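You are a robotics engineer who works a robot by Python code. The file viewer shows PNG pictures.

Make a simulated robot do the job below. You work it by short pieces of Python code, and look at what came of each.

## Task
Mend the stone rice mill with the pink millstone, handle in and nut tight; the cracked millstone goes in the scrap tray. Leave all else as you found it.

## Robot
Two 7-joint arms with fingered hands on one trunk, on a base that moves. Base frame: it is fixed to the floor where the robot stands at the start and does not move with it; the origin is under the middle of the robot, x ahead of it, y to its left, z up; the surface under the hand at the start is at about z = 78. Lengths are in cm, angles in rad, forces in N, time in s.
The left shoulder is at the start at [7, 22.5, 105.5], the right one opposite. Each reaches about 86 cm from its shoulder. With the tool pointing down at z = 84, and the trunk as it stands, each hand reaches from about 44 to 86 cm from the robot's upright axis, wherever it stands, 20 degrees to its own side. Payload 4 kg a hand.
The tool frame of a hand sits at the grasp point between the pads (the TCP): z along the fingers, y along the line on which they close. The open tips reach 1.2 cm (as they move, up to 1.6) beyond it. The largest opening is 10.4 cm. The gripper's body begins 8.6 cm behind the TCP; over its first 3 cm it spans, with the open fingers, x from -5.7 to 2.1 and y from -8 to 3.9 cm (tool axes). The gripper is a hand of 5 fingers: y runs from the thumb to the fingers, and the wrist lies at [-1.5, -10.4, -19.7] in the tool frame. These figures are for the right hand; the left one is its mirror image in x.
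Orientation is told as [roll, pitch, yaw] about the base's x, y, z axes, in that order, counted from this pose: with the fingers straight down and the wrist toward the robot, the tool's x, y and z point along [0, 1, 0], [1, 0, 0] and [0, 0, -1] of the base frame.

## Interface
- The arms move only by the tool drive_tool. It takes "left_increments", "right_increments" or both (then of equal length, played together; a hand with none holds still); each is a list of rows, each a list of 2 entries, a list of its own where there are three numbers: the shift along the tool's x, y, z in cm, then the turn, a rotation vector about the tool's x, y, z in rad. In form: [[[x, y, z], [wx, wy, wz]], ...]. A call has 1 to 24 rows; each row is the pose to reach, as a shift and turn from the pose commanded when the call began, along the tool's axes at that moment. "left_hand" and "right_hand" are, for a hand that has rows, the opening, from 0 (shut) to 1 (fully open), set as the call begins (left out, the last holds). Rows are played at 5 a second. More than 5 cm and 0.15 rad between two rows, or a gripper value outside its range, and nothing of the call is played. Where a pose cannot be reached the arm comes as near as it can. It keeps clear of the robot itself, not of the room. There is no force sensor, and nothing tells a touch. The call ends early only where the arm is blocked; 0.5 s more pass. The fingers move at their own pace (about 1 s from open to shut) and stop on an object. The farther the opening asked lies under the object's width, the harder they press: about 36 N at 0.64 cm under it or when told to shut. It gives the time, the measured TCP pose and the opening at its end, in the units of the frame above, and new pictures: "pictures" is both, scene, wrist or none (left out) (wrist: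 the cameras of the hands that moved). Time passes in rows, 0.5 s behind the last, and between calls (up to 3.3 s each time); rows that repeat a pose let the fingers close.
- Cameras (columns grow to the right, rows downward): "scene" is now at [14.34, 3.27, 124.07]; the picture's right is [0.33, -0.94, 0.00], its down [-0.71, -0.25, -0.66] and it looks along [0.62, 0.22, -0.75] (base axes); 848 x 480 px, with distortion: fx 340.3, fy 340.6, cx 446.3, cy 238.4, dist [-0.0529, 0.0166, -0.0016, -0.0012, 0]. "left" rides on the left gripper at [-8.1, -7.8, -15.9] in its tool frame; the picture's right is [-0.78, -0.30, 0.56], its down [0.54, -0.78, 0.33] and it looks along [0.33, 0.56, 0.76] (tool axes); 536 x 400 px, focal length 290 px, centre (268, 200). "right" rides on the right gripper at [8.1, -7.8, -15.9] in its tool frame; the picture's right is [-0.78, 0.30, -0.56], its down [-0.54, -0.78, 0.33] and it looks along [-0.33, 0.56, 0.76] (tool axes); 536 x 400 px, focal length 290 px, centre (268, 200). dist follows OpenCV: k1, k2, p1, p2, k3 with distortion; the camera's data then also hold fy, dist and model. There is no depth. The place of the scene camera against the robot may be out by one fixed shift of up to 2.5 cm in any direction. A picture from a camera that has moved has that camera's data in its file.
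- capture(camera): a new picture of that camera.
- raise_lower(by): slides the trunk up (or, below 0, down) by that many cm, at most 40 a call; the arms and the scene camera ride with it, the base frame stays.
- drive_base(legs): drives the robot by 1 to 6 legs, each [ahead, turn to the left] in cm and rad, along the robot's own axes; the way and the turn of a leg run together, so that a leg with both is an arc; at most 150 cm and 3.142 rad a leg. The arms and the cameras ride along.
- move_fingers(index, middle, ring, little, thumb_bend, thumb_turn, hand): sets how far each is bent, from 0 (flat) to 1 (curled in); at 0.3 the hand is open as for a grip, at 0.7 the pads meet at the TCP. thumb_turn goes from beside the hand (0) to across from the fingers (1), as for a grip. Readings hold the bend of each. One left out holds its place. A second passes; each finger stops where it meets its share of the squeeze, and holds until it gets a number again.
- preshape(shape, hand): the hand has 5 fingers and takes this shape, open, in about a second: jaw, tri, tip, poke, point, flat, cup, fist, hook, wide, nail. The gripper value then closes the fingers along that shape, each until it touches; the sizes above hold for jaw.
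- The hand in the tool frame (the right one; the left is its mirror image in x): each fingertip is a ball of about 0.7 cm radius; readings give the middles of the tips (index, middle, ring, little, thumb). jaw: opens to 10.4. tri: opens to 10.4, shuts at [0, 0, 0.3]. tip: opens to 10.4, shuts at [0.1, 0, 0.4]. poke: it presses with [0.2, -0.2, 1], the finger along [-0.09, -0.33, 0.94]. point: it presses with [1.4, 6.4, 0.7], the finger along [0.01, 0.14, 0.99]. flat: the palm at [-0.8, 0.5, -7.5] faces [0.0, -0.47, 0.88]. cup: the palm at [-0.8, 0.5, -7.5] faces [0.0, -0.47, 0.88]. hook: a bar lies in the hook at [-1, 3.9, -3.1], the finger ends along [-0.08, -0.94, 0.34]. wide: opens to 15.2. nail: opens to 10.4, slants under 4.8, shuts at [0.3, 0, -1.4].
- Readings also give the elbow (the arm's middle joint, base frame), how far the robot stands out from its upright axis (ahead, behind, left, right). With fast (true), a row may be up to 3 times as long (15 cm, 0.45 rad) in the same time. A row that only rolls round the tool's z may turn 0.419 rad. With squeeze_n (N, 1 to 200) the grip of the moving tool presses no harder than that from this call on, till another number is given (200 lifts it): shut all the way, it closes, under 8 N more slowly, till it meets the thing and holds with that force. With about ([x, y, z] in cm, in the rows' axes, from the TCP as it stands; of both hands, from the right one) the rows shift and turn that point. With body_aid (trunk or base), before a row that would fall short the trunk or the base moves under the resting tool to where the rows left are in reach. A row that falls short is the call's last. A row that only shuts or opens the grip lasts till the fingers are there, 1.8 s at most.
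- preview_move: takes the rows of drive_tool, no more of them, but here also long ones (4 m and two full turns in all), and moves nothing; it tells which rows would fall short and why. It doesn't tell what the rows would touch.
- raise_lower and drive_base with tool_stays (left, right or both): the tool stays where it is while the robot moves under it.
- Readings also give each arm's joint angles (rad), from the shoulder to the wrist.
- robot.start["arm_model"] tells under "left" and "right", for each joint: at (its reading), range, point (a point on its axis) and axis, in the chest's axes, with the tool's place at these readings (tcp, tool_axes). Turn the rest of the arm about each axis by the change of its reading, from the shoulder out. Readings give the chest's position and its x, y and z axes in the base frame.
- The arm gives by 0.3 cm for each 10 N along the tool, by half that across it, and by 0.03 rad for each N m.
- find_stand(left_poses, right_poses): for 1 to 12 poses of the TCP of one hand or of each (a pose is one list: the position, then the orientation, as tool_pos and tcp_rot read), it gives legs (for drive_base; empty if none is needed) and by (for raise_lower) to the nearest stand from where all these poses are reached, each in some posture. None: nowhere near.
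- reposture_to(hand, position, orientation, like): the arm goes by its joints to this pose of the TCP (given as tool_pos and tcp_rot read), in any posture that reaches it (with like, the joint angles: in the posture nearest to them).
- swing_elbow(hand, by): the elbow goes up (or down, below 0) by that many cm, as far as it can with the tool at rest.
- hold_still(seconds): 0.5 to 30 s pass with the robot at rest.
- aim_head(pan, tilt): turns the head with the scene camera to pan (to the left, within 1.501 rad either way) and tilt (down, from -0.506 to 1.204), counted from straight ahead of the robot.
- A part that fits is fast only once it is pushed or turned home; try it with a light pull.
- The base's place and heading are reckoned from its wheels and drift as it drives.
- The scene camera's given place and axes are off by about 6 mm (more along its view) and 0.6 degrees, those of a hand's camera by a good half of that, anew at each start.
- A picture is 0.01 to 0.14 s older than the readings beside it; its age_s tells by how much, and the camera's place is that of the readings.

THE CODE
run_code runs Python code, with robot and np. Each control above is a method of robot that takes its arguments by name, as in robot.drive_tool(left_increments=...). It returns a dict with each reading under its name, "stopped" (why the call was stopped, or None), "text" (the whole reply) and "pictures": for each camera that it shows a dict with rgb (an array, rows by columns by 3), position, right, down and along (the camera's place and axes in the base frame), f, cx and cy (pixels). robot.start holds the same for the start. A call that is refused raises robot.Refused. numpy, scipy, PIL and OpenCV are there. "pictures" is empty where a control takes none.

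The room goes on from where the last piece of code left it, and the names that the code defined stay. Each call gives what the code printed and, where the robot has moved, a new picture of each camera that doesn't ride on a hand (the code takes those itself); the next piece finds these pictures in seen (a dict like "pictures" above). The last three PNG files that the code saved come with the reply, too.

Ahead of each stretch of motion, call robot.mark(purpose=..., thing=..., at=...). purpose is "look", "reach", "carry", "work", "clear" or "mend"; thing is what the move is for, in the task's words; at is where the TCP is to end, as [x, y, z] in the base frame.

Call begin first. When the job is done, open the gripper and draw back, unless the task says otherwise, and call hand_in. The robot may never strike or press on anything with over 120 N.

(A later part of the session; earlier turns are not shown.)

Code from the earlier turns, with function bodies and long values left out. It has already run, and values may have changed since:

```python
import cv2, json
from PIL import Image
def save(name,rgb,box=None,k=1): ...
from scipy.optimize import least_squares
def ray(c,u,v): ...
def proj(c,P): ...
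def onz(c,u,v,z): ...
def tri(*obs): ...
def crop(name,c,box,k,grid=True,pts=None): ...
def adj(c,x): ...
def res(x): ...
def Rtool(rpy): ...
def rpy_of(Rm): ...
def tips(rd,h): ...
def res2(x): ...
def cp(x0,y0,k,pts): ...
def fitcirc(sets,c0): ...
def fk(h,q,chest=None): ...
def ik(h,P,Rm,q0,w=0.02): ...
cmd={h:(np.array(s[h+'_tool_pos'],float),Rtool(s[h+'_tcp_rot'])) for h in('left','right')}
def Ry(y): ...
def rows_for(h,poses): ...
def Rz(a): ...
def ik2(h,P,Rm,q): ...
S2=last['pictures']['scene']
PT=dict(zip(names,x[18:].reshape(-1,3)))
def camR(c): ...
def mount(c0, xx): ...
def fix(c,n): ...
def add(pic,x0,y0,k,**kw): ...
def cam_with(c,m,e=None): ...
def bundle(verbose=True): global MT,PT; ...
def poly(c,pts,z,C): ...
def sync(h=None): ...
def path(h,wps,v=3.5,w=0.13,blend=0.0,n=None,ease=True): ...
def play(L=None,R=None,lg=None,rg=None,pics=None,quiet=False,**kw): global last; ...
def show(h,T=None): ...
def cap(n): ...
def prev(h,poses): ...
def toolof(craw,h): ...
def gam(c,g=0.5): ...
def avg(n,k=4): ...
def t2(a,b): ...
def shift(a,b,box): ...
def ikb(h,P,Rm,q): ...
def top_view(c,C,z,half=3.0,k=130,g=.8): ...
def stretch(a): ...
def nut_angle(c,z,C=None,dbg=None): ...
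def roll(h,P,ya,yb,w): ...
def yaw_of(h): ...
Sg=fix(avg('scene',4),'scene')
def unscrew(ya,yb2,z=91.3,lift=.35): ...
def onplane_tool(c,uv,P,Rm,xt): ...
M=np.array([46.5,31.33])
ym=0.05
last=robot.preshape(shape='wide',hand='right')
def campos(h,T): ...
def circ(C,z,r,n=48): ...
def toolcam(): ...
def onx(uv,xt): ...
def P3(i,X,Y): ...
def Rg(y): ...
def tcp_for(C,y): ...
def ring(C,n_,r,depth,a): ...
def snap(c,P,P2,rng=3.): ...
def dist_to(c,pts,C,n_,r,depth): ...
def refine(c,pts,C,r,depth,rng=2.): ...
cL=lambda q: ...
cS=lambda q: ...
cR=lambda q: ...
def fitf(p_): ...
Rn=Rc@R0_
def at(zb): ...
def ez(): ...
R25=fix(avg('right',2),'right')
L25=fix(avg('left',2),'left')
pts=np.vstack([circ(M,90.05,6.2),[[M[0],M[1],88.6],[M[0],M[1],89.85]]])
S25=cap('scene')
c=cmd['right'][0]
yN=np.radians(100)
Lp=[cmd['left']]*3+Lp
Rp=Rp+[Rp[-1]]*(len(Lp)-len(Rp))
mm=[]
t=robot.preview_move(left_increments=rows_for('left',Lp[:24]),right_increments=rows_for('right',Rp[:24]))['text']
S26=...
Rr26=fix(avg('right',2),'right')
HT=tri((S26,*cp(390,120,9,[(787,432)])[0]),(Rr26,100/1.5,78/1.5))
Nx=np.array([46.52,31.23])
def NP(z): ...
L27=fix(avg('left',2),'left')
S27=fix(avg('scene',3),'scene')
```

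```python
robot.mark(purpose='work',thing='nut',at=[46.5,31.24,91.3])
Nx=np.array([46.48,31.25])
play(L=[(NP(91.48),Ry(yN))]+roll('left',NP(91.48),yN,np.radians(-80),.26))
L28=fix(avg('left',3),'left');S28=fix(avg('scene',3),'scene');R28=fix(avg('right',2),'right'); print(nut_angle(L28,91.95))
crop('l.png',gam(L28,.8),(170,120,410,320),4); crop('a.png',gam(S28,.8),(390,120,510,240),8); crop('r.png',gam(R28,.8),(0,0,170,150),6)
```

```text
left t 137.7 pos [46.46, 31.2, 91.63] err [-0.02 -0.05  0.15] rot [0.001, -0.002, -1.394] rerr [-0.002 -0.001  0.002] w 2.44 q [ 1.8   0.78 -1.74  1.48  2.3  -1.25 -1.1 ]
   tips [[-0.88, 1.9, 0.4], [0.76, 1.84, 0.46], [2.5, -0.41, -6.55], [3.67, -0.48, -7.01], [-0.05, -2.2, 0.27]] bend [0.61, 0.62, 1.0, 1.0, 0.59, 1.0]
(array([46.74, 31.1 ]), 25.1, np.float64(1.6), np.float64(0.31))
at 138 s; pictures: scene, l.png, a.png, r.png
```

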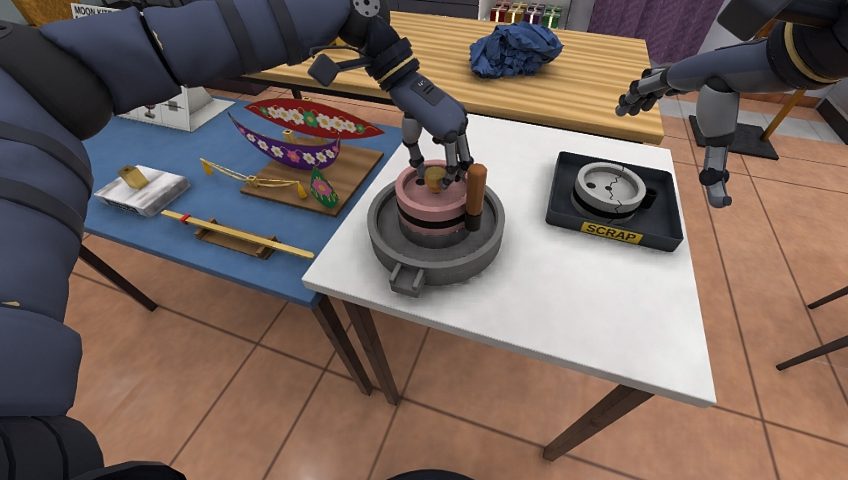

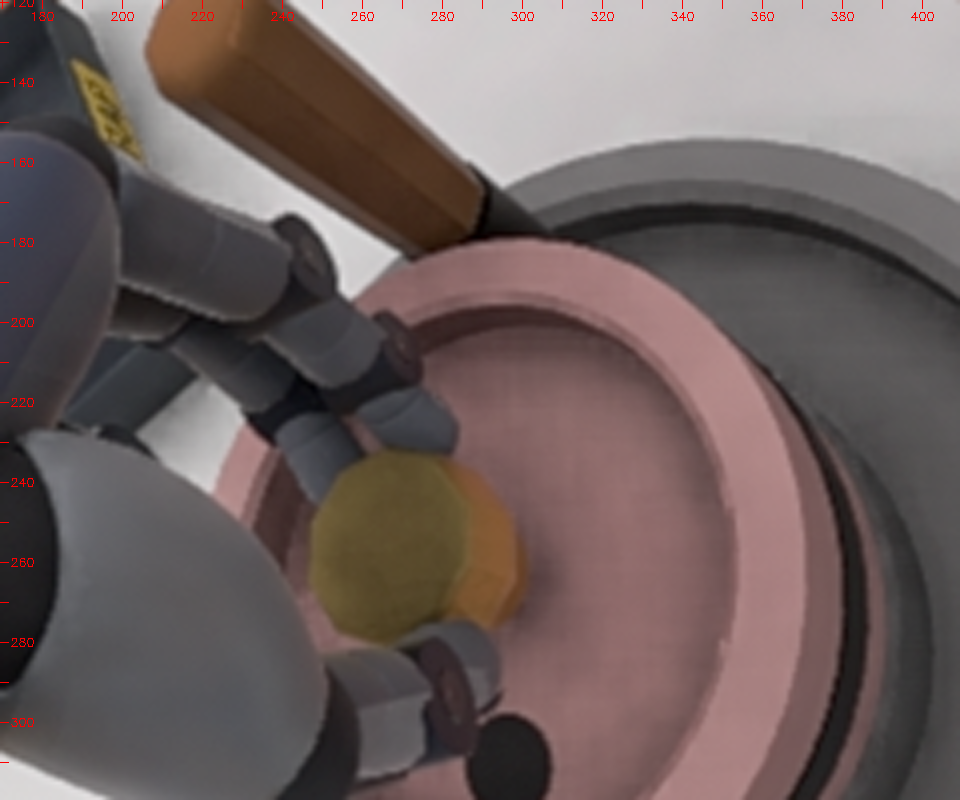

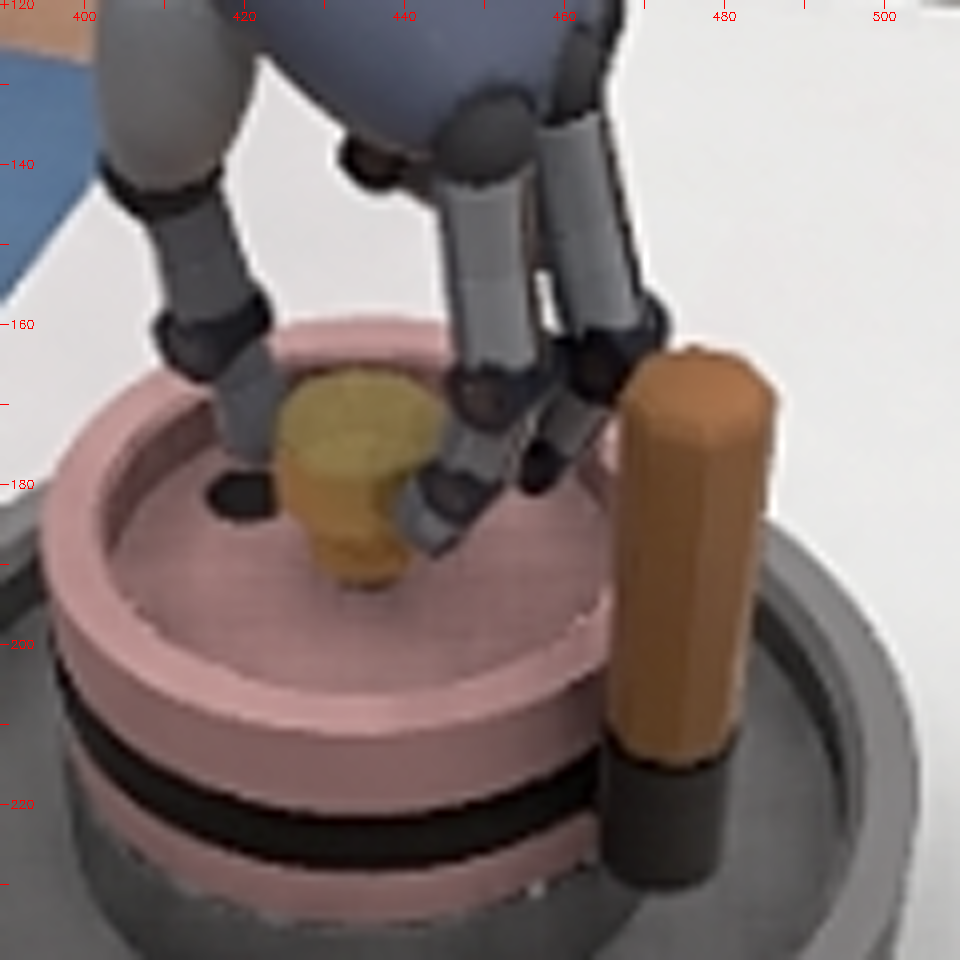

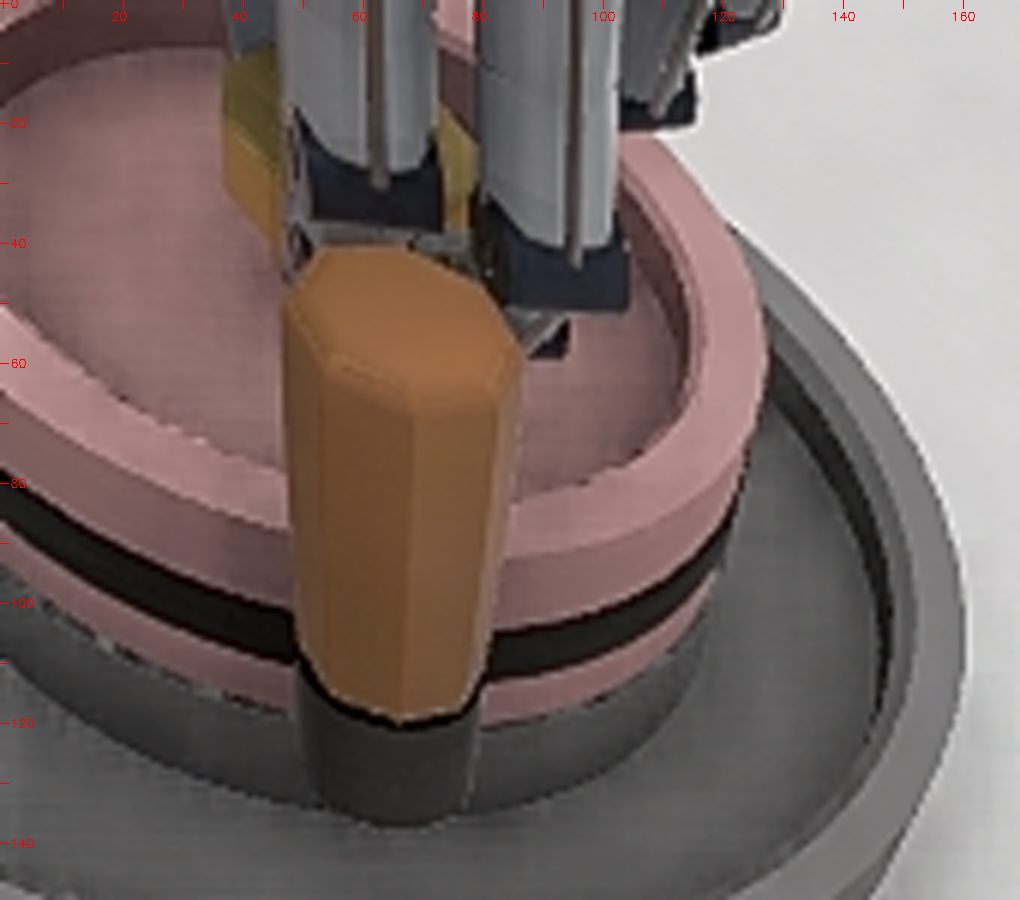

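```python
def nut_angle(c,z,C=None):
    C=PT['nut'] if C is None else C
    k=100;half=2.6; im=top_view(c,C,z,half,k,1.0).astype(float)
    yel=(im[...,1]-im[...,2])/(im.sum(2)+30)
    m=(yel>0.075).astype(np.uint8); n,lab,st,_=cv2.connectedComponentsWithStats(m); m=(lab==1+np.argmax(st[1:,4])).astype(np.uint8)
    ct=max(cv2.findContours(m,cv2.RETR_EXTERNAL,cv2.CHAIN_APPROX_NONE)[0],key=len)[:,0].astype(float)
    Q=np.stack([(ct[:,0]-half*k)/k,-(ct[:,1]-half*k)/k],1)
    dv=np.array(c['position'][:2])-C[:2]; dv/=np.linalg.norm(dv); Q=Q[(Q@dv)<0.35]
    def f(p):
        d=Q-p[:2]; a=np.arctan2(d[:,1],d[:,0])-p[2]; a=(a+np.pi/10)%(np.pi/5)-np.pi/10
        return np.hypot(*d.T)*np.cos(a)-p[3]
    b=min((least_squares(f,[0,0,a,1.58],loss='cauchy',f_scale=.03) for a in np.radians([0,9,18,27])),key=lambda s_:s_.cost)
    return (C[:2]+b.x[:2]).round(2),round(float(np.degrees(b.x[2])%36),1),round(b.x[3],2),round(b.cost,3)
def edge_v(c,x0,x1,y0_,y1_,ch):
    im=np.asarray(c['rgb']).astype(float); a=ch(im)[y0_:y1_,x0:x1].mean(1); t=np.arange(0,len(a)-1,.05); from scipy.interpolate import CubicSpline
    g=np.abs(CubicSpline(np.arange(len(a)),a)(t,1)); w=np.clip(g-g.max()*.5,0,None); return y0_+(t*w).sum()/w.sum()
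def nut_h(c):
    top=edge_v(c,433,438,162,171,lambda im:im[...,1]-im[...,2]); ref=edge_v(c,428,444,224,231,lambda im:im[...,0]); return round(ref-top,2)
print([nut_h(c) for c in(S2,Sg,S27,S28)],nut_angle(L28,91.95))
def screw(z,ya=100,yb=-80,sq=None,w=.30):
    ya,yb=np.radians(ya),np.radians(yb); y_=yaw_of('left')
    play(L=[(NP(z),Ry(y_))]+roll('left',NP(z),y_,ya,.38),lg=0.48,quiet=True)
    play(L=[cmd['left']],lg=0.0,quiet=True,**({'squeeze_n':sq} if sq else {}))
    t0=np.array(last['left_fingertips'])[[0,1,4],0]
    play(L=[(NP(z-.12),Ry(ya))]+roll('left',NP(z-.12),ya,yb,w))
    Lx=fix(avg('left',3),'left');Sx=fix(avg('scene',4),'scene'); dx=np.array(last['left_fingertips'])[[0,1,4],0]-t0
    print('height px',nut_h(Sx),'angle',nut_angle(Lx,91.8),'tip dx',dx.round(2))
    crop('l.png',gam(Lx,.8),(170,120,410,320),4); crop('a.png',gam(Sx,.8),(390,120,510,240),8)
    return Lx,Sx,dx
screw(91.52); _=screw(91.47)
```

```text
[np.float64(60.89), np.float64(61.28), np.float64(63.28), np.float64(62.85)] (array([46.61, 31.14]), 23.5, np.float64(1.57), np.float64(0.095))
left t 146.0 pos [46.49, 31.22, 91.5] err [ 0.01 -0.03  0.1 ] rot [-0.001, -0.005, -1.4] rerr [-0.005  0.    -0.004] w 2.52 q [ 1.77  0.78 -1.7   1.48  2.28 -1.26 -1.1 ]
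   tips [[-0.9, 1.72, 0.49], [0.89, 1.88, 0.42], [2.44, -0.43, -6.5], [3.66, -0.59, -7.04], [0.01, -2.29, 0.35]] bend [0.61, 0.61, 1.0, 1.0, 0.58, 1.0]
height px 62.75 angle (array([46.57, 31.28]), 24.6, np.float64(1.57), np.float64(0.083)) tip dx [-0.03  0.01 -0.02]
left t 154.7 pos [46.43, 31.27, 91.29] err [-0.05  0.02 -0.06] rot [0.001, -0.002, -1.398] rerr [-0.002 -0.001 -0.002] w 2.47 q [ 1.79  0.78 -1.74  1.48  2.3  -1.25 -1.11]
   tips [[-0.91, 1.82, 0.39], [0.94, 1.89, 0.29], [2.47, -0.51, -6.43], [3.69, -0.6, -7.01], [-0.01, -2.22, 0.34]] bend [0.61, 0.61, 1.0, 1.0, 0.59, 1.0]
height px 61.99 angle (array([46.45, 31.2 ]), 25.7, np.float64(1.55), np.float64(0.073)) tip dx [0.02 0.03 0.  ]
at 155 s; pictures: scene, l.png, a.png
```

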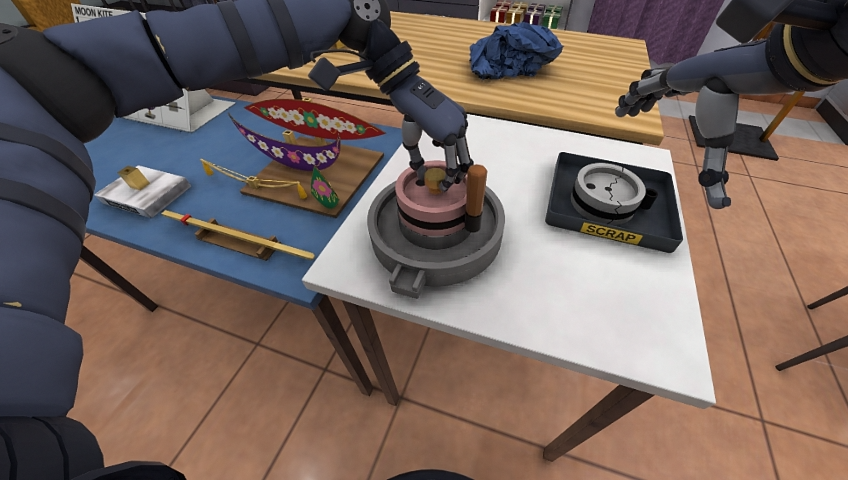

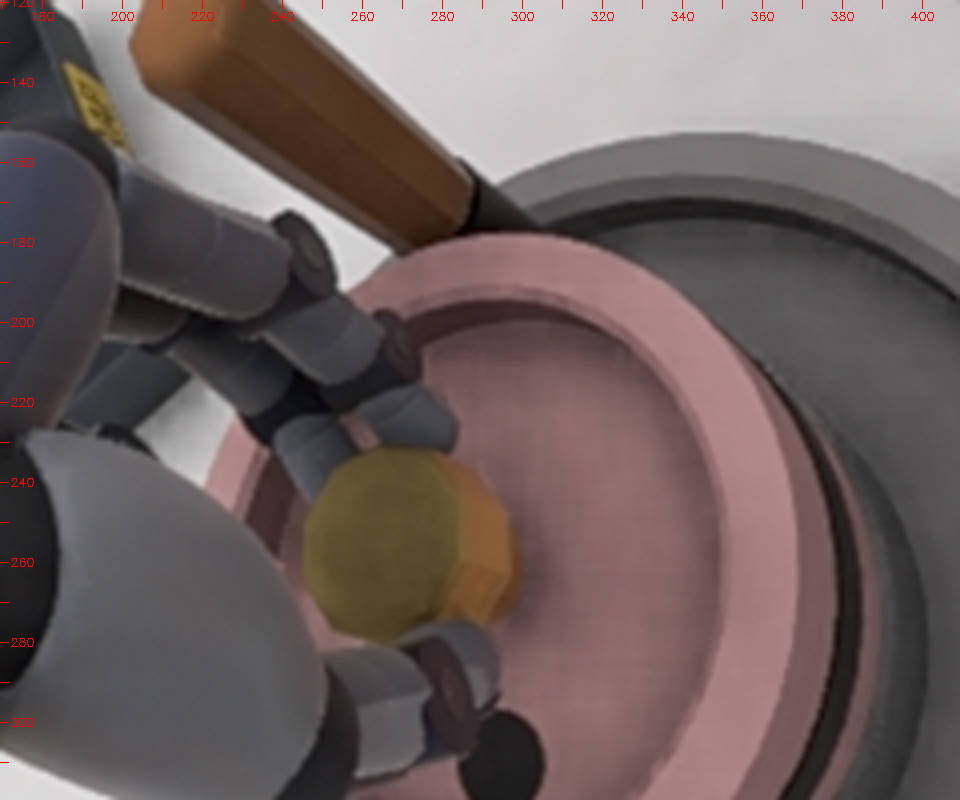

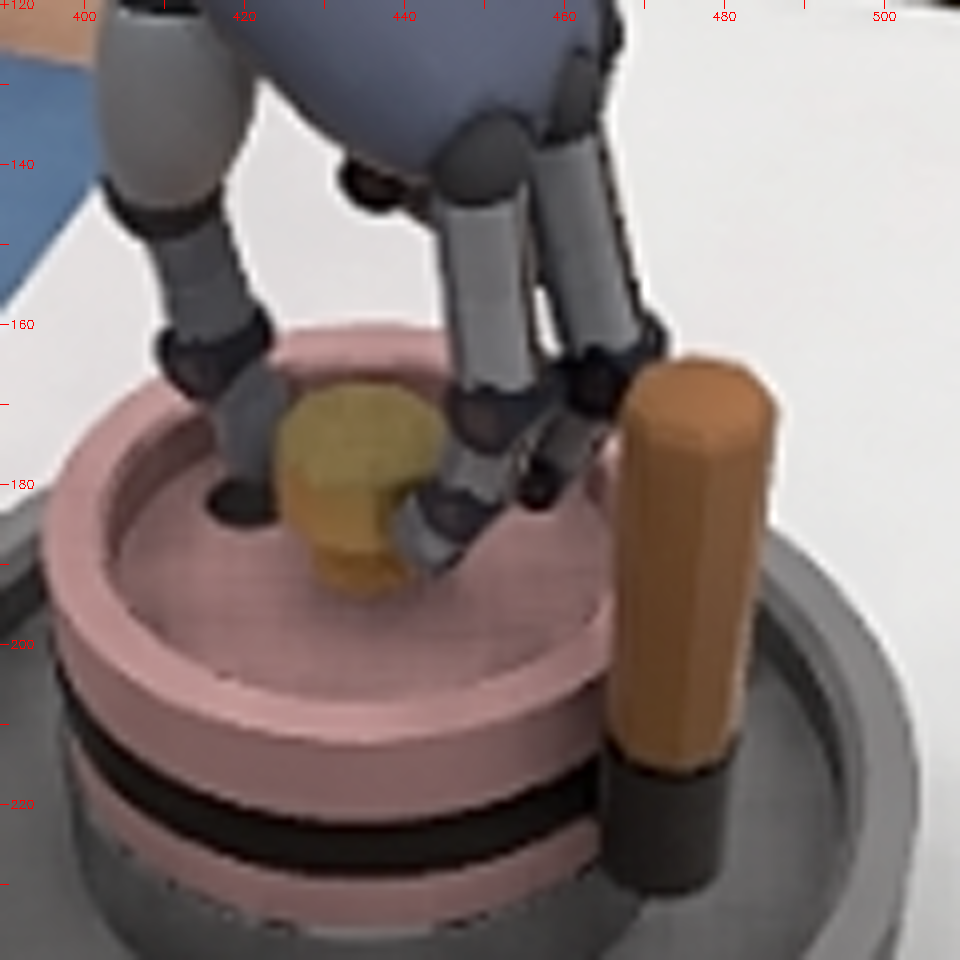

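```python
n_half=3
for z in(91.41,91.36,91.31,91.26):
    Lx,Sx,dx=screw(z); n_half+=1
    if np.abs(dx).max()>.2 or last['stopped']: break
print('half turns',n_half)
```

```text
left t 163.3 pos [46.56, 31.13, 91.3] err [ 0.08 -0.12  0.01] rot [0.002, -0.007, -1.398] rerr [-0.007 -0.003 -0.002] w 2.6 q [ 1.8   0.78 -1.75  1.48  2.31 -1.24 -1.11]
   tips [[-0.86, 1.92, 0.44], [0.87, 1.86, 0.33], [2.56, -0.58, -6.47], [3.64, -0.64, -7.0], [-0.06, -2.18, 0.31]] bend [0.61, 0.61, 1.0, 1.0, 0.58, 1.0]
height px 61.71 angle (array([46.6 , 31.25]), 26.1, np.float64(1.57), np.float64(0.076)) tip dx [0.   0.   0.02]
left t 171.5 pos [46.51, 31.18, 91.27] err [ 0.03 -0.07  0.03] rot [-0.001, -0.004, -1.394] rerr [-0.004  0.     0.002] w 2.67 q [ 1.78  0.78 -1.72  1.48  2.29 -1.25 -1.1 ]
   tips [[-0.91, 1.89, 0.47], [0.88, 1.97, 0.39], [2.45, -0.4, -6.51], [3.71, -0.5, -6.96], [0.03, -2.09, 0.24]] bend [0.61, 0.61, 1.0, 1.0, 0.59, 1.0]
height px 61.33 angle (array([46.44, 31.22]), 27.1, np.float64(1.56), np.float64(0.064)) tip dx [-0.05  0.   -0.02]
left t 180.1 pos [46.52, 31.28, 91.24] err [0.04 0.03 0.05] rot [0.007, -0.007, -1.395] rerr [-0.006 -0.008  0.001] w 2.58 q [ 1.8   0.78 -1.75  1.49  2.31 -1.23 -1.11]
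   tips [[-0.89, 1.94, 0.44], [0.88, 1.92, 0.41], [2.48, -0.53, -6.54], [3.7, -0.55, -7.12], [-0.03, -2.24, 0.39]] bend [0.61, 0.61, 1.0, 1.0, 0.59, 1.0]
height px 61.43 angle (array([46.35, 31.24]), 29.4, np.float64(1.53), np.float64(0.049)) tip dx [0.   0.   0.12]
left t 189.1 pos [46.53, 31.27, 91.26] err [0.05 0.02 0.12] rot [-0.001, 0.001, -1.397] rerr [ 0.001  0.001 -0.001] w 2.89 q [ 1.78  0.78 -1.72  1.48  2.28 -1.25 -1.1 ]
   tips [[-0.89, 2.03, 0.4], [0.94, 1.85, 0.32], [2.47, -0.56, -6.6], [3.76, -0.51, -6.96], [-0.11, -2.11, 0.3]] bend [0.61, 0.61, 1.0, 1.0, 0.59, 1.0]
height px 60.52 angle (array([46.43, 31.24]), 29.7, np.float64(1.55), np.float64(0.069)) tip dx [ 0.   0.1 -0.1]
half turns 7
at 189 s; pictures: scene, l.png, a.png
```

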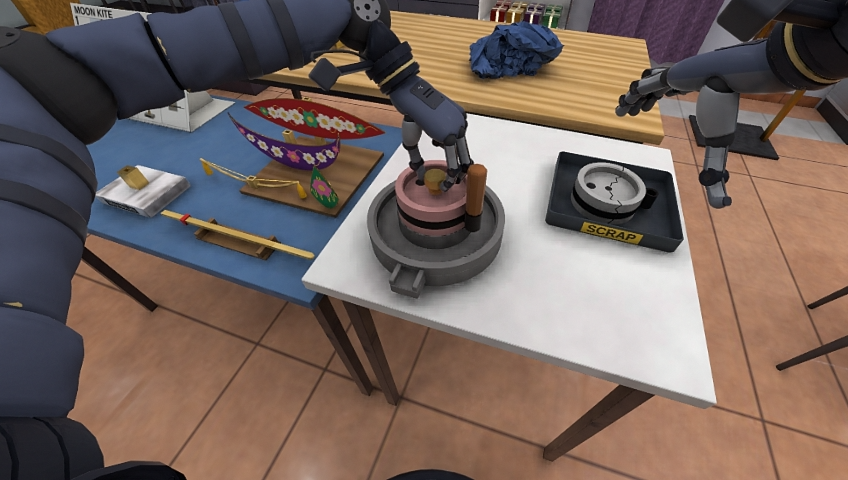

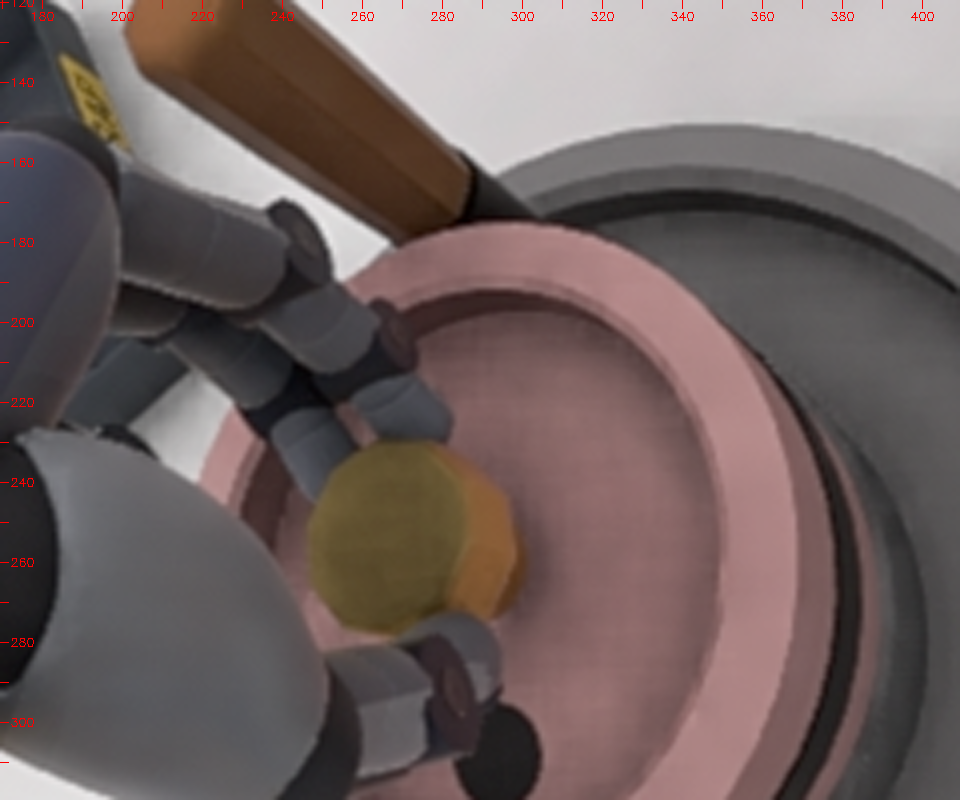

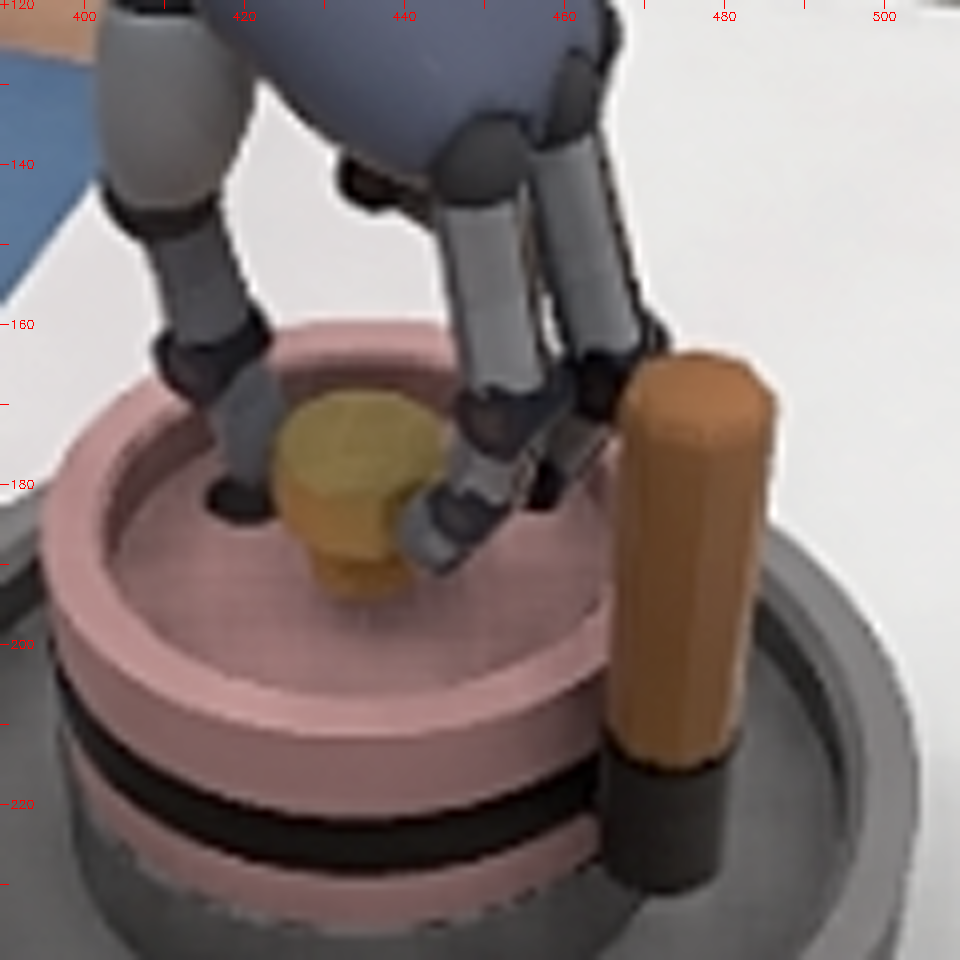

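```python
z=91.17; ya=np.radians(101.5); y_=yaw_of('left')
play(L=[(NP(z),Ry(y_))]+roll('left',NP(z),y_,ya,.38),lg=0.48,quiet=True)
play(L=[cmd['left']],lg=0.0,squeeze_n=32)
t0=np.array(last['left_fingertips'])[[0,1,4],0]; Lq=fix(avg('left',3),'left'); a0=nut_angle(Lq,91.7); print(a0)
def step(deg,w=.2):
    y_=yaw_of('left'); n=int(np.ceil(np.radians(abs(deg))/w))
    play(L=[(NP(z-.08),Ry(y_-np.radians(deg)*(i+1)/n)) for i in range(n)])
    Lx=fix(avg('left',3),'left'); dx=np.array(last['left_fingertips'])[[0,1,4],0]-t0; na=nut_angle(Lx,91.7)
    lag=(na[1]-np.degrees(yaw_of('left'))-(a0[1]-np.degrees(ya))+9)%36-9
    print('yaw',round(np.degrees(yaw_of('left')),1),'nut',na,'lag',round(lag,1),'tip dx',dx.round(2)); return Lx,dx,lag
for d in(60,30,30,30,30):
    Lx,dx,lag=step(d)
    if abs(dx[2])>.25 or lag>7 or last['stopped']: break
crop('l.png',gam(Lx,.8),(170,120,410,320),4); Sx=fix(avg('scene',4),'scene'); crop('a.png',gam(Sx,.8),(360,120,520,305),5); print(nut_h(Sx))
```

```text
left t 195.2 pos [46.41, 31.23, 91.1] err [-0.07 -0.02 -0.07] rot [-0.003, -0.002, 1.769] rerr [ 0.003 -0.003 -0.003] w 2.37 q [ 2.06  0.32 -2.08  1.6   1.7  -1.8   2.57]
   tips [[-0.94, 1.8, 0.49], [0.93, 1.93, 0.37], [2.55, -0.71, -6.03], [3.57, -0.79, -6.57], [-0.01, -2.14, 0.3]] bend [0.6, 0.61, 0.98, 0.99, 0.6, 1.0]
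(array([46.67, 31.19]), 32.8, np.float64(1.52), np.float64(0.057))
left t 196.9 pos [46.39, 31.28, 91.09] err [-0.09  0.03  0.  ] rot [0.001, -0.002, 0.725] rerr [ 0.002 -0.001  0.001] w 2.32 q [ 2.15  0.61 -2.09  2.    1.28 -1.35  1.81]
   tips [[-0.88, 1.92, 0.39], [0.94, 2.0, 0.34], [2.51, -0.38, -6.62], [3.66, -0.55, -6.97], [-0.05, -2.1, 0.36]] bend [0.61, 0.61, 1.0, 1.0, 0.6, 1.0]
yaw 41.5 nut (array([46.64, 31.09]), 9.6, np.float64(1.55), np.float64(0.039)) lag 0.8 tip dx [ 0.06  0.01 -0.04]
left t 198.0 pos [46.46, 31.32, 91.13] err [-0.02  0.07  0.04] rot [-0.001, -0.004, 0.196] rerr [-0.    -0.004 -0.005] w 2.22 q [ 2.13  0.79 -2.08  2.04  1.25 -1.04  1.25]
   tips [[-0.82, 2.0, 0.38], [0.88, 1.92, 0.42], [2.51, -0.38, -6.62], [3.66, -0.55, -6.97], [-0.08, -2.13, 0.31]] bend [0.61, 0.61, 1.0, 1.0, 0.6, 1.0]
yaw 11.5 nut (array([46.52, 31.08]), 10.9, np.float64(1.61), np.float64(0.118)) lag -3.9 tip dx [ 0.12 -0.05 -0.07]
left t 199.0 pos [46.48, 31.34, 91.13] err [0.   0.09 0.04] rot [0.002, 0.0, -0.327] rerr [ 0.002 -0.001 -0.004] w 2.21 q [ 2.08  0.9  -2.04  1.94  1.57 -0.81  0.45]
   tips [[-0.82, 2.0, 0.38], [0.88, 1.92, 0.42], [2.51, -0.38, -6.62], [3.66, -0.55, -6.97], [-0.08, -2.13, 0.31]] bend [0.61, 0.61, 1.0, 1.0, 0.6, 1.0]
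yaw -18.5 nut (array([46.33, 31.09]), 19.2, np.float64(1.54), np.float64(0.093)) lag -1.6 tip dx [ 0.12 -0.05 -0.07]
left t 200.1 pos [46.45, 31.3, 91.13] err [-0.03  0.05  0.04] rot [0.001, -0.002, -0.85] rerr [-0.001 -0.002 -0.004] w 2.15 q [ 1.92  0.9  -1.87  1.74  2.04 -0.91 -0.44]
   tips [[-0.77, 1.87, 0.43], [1.16, 1.84, 0.39], [2.51, -0.38, -6.62], [3.66, -0.55, -6.97], [-0.08, -2.13, 0.31]] bend [0.61, 0.62, 1.0, 1.0, 0.6, 1.0]
yaw -48.5 nut (array([46.36, 31.13]), 27.8, np.float64(1.53), np.float64(0.036)) lag 1.0 tip dx [ 0.17  0.23 -0.07]
left t 201.2 pos [46.57, 31.4, 91.11] err [0.09 0.15 0.02] rot [0.006, -0.003, -1.371] rerr [-0.002 -0.006 -0.001] w 2.12 q [ 1.78  0.79 -1.72  1.5   2.27 -1.23 -1.08]
   tips [[-0.77, 1.87, 0.43], [1.04, 1.67, 0.26], [2.51, -0.38, -6.62], [3.66, -0.55, -6.97], [-0.18, -2.14, 0.24]] bend [0.61, 0.63, 1.0, 1.0, 0.6, 1.0]
yaw -78.5 nut (array([46.39, 31.25]), 2.8, np.float64(1.53), np.float64(0.049)) lag 6.0 tip dx [ 0.17  0.11 -0.17]
60.82
at 201 s; pictures: scene, l.png, a.png
```

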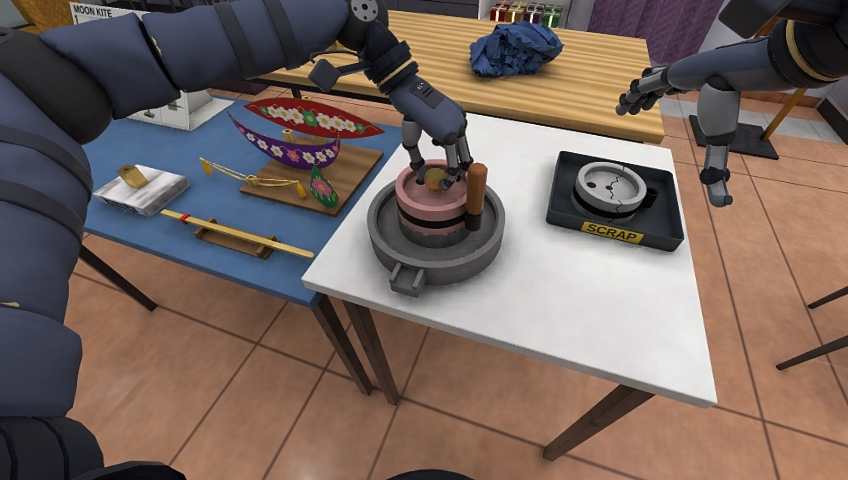

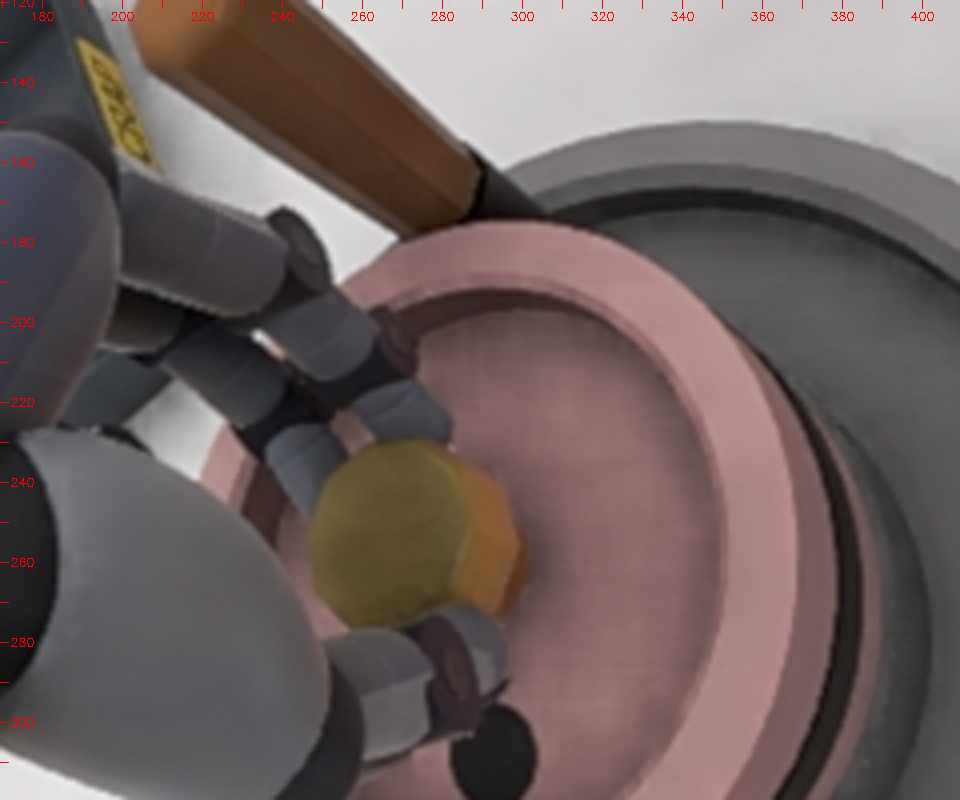

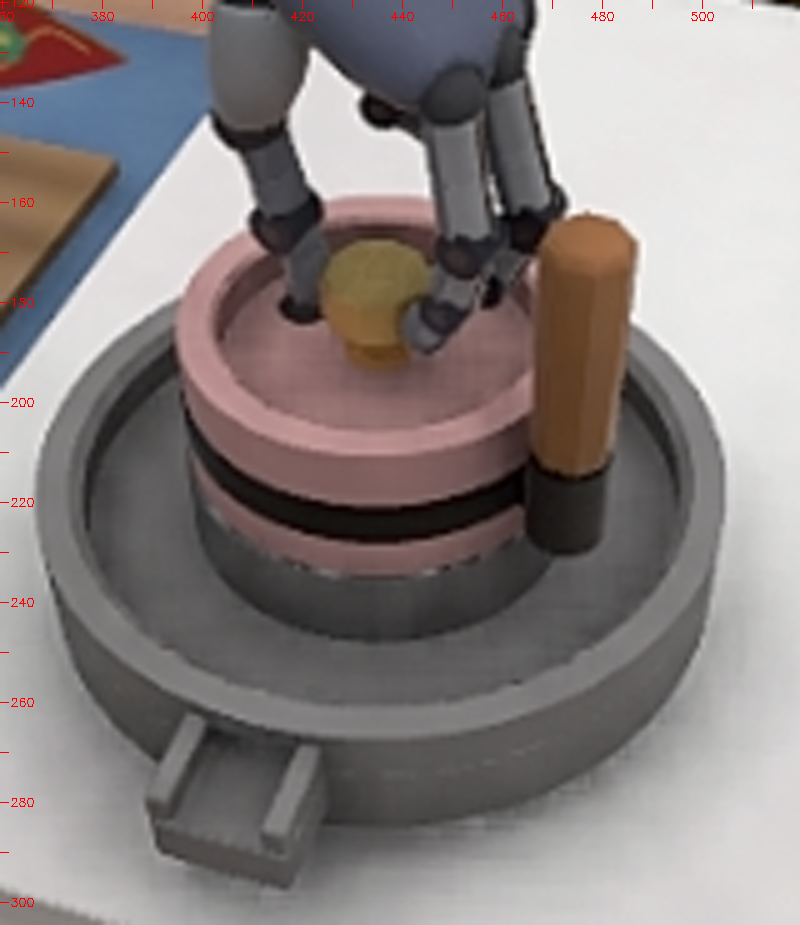

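```python
Lx,dx,lag=step(14,w=.13)
crop('l.png',gam(Lx,.8),(170,120,410,320),4); Sx=fix(avg('scene',4),'scene'); crop('a.png',gam(Sx,.8),(360,120,520,305),5); print(nut_h(Sx))
im=top_view(Lx,PT['nut'],91.7,2.4,105); Image.fromarray(np.hstack([im,stretch(im)])).save('b.png')
```

```text
left t 202.1 pos [46.6, 31.38, 91.11] err [0.12 0.13 0.02] rot [0.003, -0.005, -1.612] rerr [-0.005 -0.003  0.002] w 2.1 q [ 1.77  0.72 -1.72  1.38  2.34 -1.4  -1.32]
   tips [[-0.77, 1.87, 0.43], [1.04, 1.67, 0.26], [2.51, -0.38, -6.62], [3.66, -0.55, -6.97], [-0.34, -2.12, 0.32]] bend [0.61, 0.63, 1.0, 1.0, 0.6, 1.0]
yaw -92.5 nut (array([46.43, 31.37]), 26.7, np.float64(1.51), np.float64(0.057)) lag 7.9 tip dx [ 0.17  0.11 -0.33]
60.35
at 202 s; pictures: scene, l.png, a.png, b.png
```

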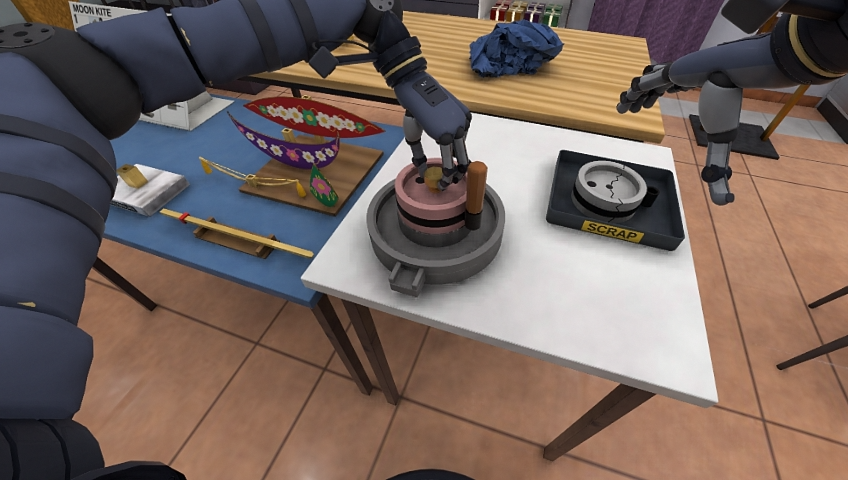

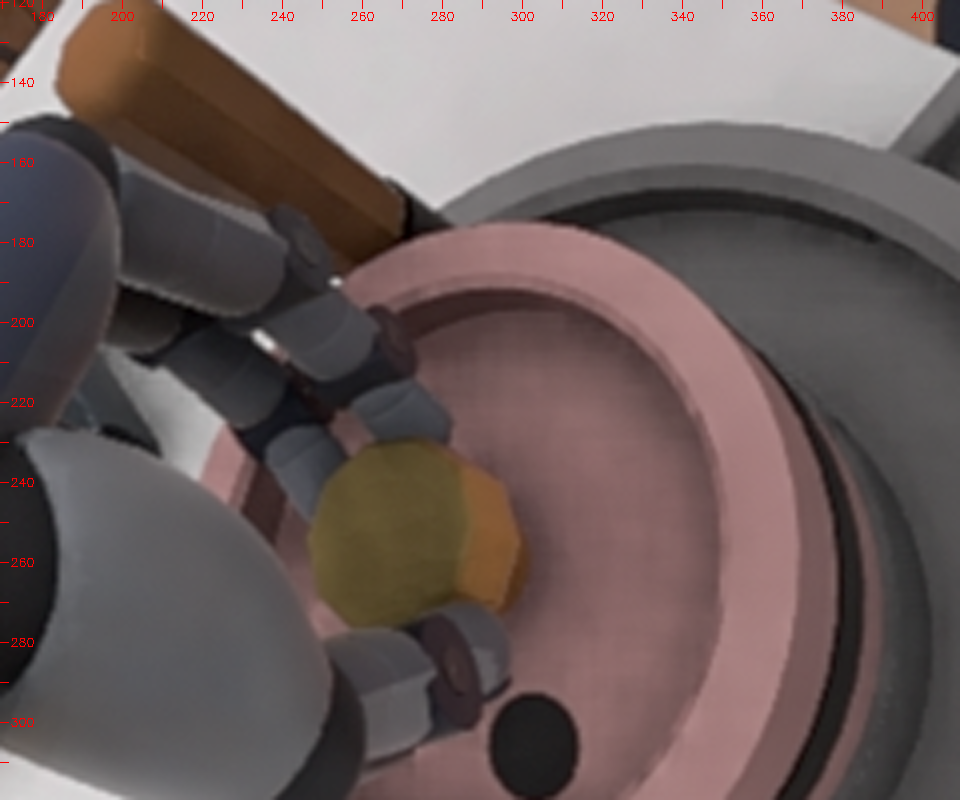

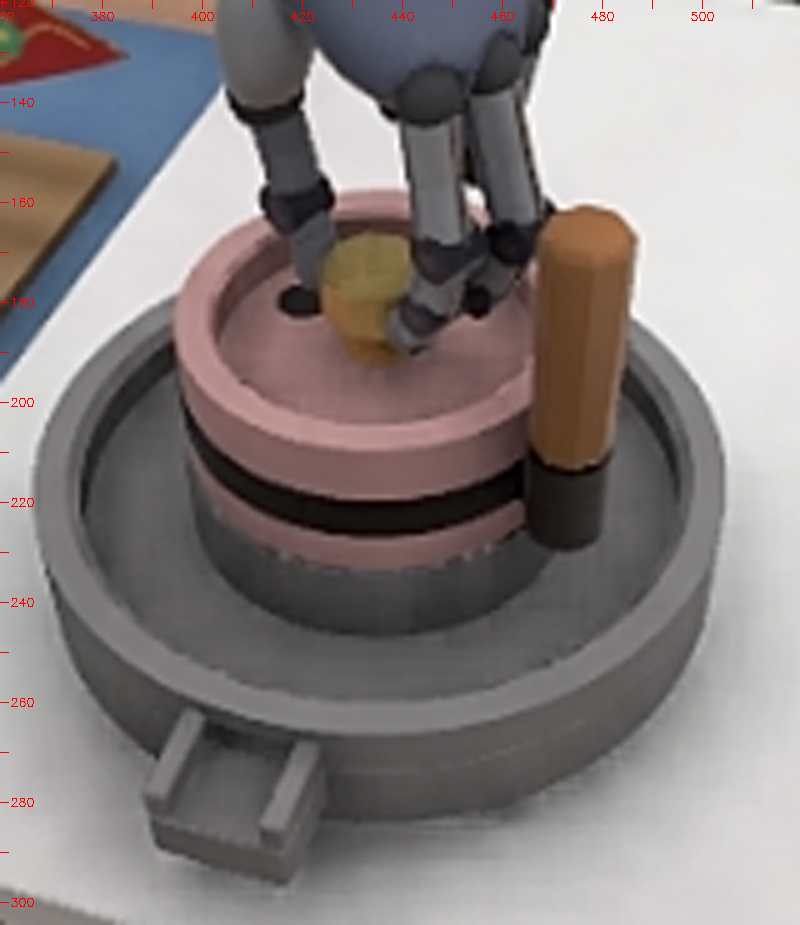

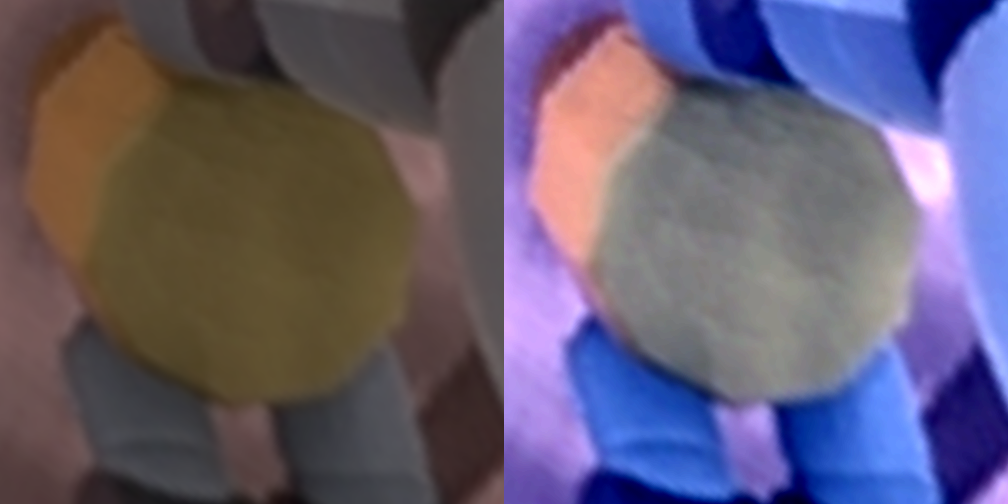

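```python
ya=np.radians(26.7); y_=yaw_of('left')
play(L=[(NP(z-.04),Ry(y_))],lg=0.42,quiet=True)
play(L=roll('left',NP(z-.04),y_,ya,.34),lg=0.46,quiet=True)
play(L=[cmd['left']],lg=0.0,squeeze_n=200)
t0=np.array(last['left_fingertips'])[[0,1,4],0]; Lq=fix(avg('left',3),'left'); a0=nut_angle(Lq,91.7); print(a0)
lag0=0
for d in(18,14,14,14,14):
    Lx,dx,lag=step(d,w=.13)
    if lag-lag0>.65*d or abs(dx[2])>.6 or last['stopped']: break
    lag0=lag
crop('l.png',gam(Lx,.8),(170,120,410,320),4); Sx=fix(avg('scene',4),'scene'); crop('a.png',gam(Sx,.8),(360,120,520,305),5); print(nut_h(Sx))
ims=[top_view(c,PT['nut'],91.7,2.4,105) for c in(Lq,Lx)]; Image.fromarray(np.hstack(ims)).save('b.png')
```

```text
left t 207.0 pos [46.42, 31.1, 91.1] err [-0.06 -0.15 -0.03] rot [-0.001, -0.001, 0.466] rerr [-0.    -0.001 -0.   ] w 2.67 q [ 2.12  0.72 -2.06  2.04  1.22 -1.22  1.55]
   tips [[-0.94, 1.84, 0.42], [0.96, 1.98, 0.27], [2.47, -0.74, -5.82], [3.62, -0.79, -6.41], [-0.06, -2.04, 0.32]] bend [0.61, 0.61, 0.97, 0.98, 0.6, 1.0]
(array([46.49, 31.03]), 28.6, np.float64(1.53), np.float64(0.058))
left t 208.1 pos [46.45, 31.31, 91.08] err [-0.03  0.06 -0.01] rot [0.005, 0.001, 0.159] rerr [0.005 0.002 0.007] w 1.94 q [ 2.11  0.81 -2.06  2.03  1.26 -1.03  1.19]
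   tips [[-1.33, 1.72, 0.29], [1.02, 1.72, 0.33], [2.48, -0.7, -6.43], [3.54, -0.72, -7.09], [-0.68, -2.01, 0.21]] bend [0.62, 0.63, 1.0, 1.0, 0.6, 0.98]
yaw 8.7 nut (array([46.4 , 31.08]), 26.4, np.float64(1.59), np.float64(0.217)) lag 15.8 tip dx [-0.39  0.06 -0.62]
60.19
at 208 s; pictures: scene, l.png, a.png, b.png
```

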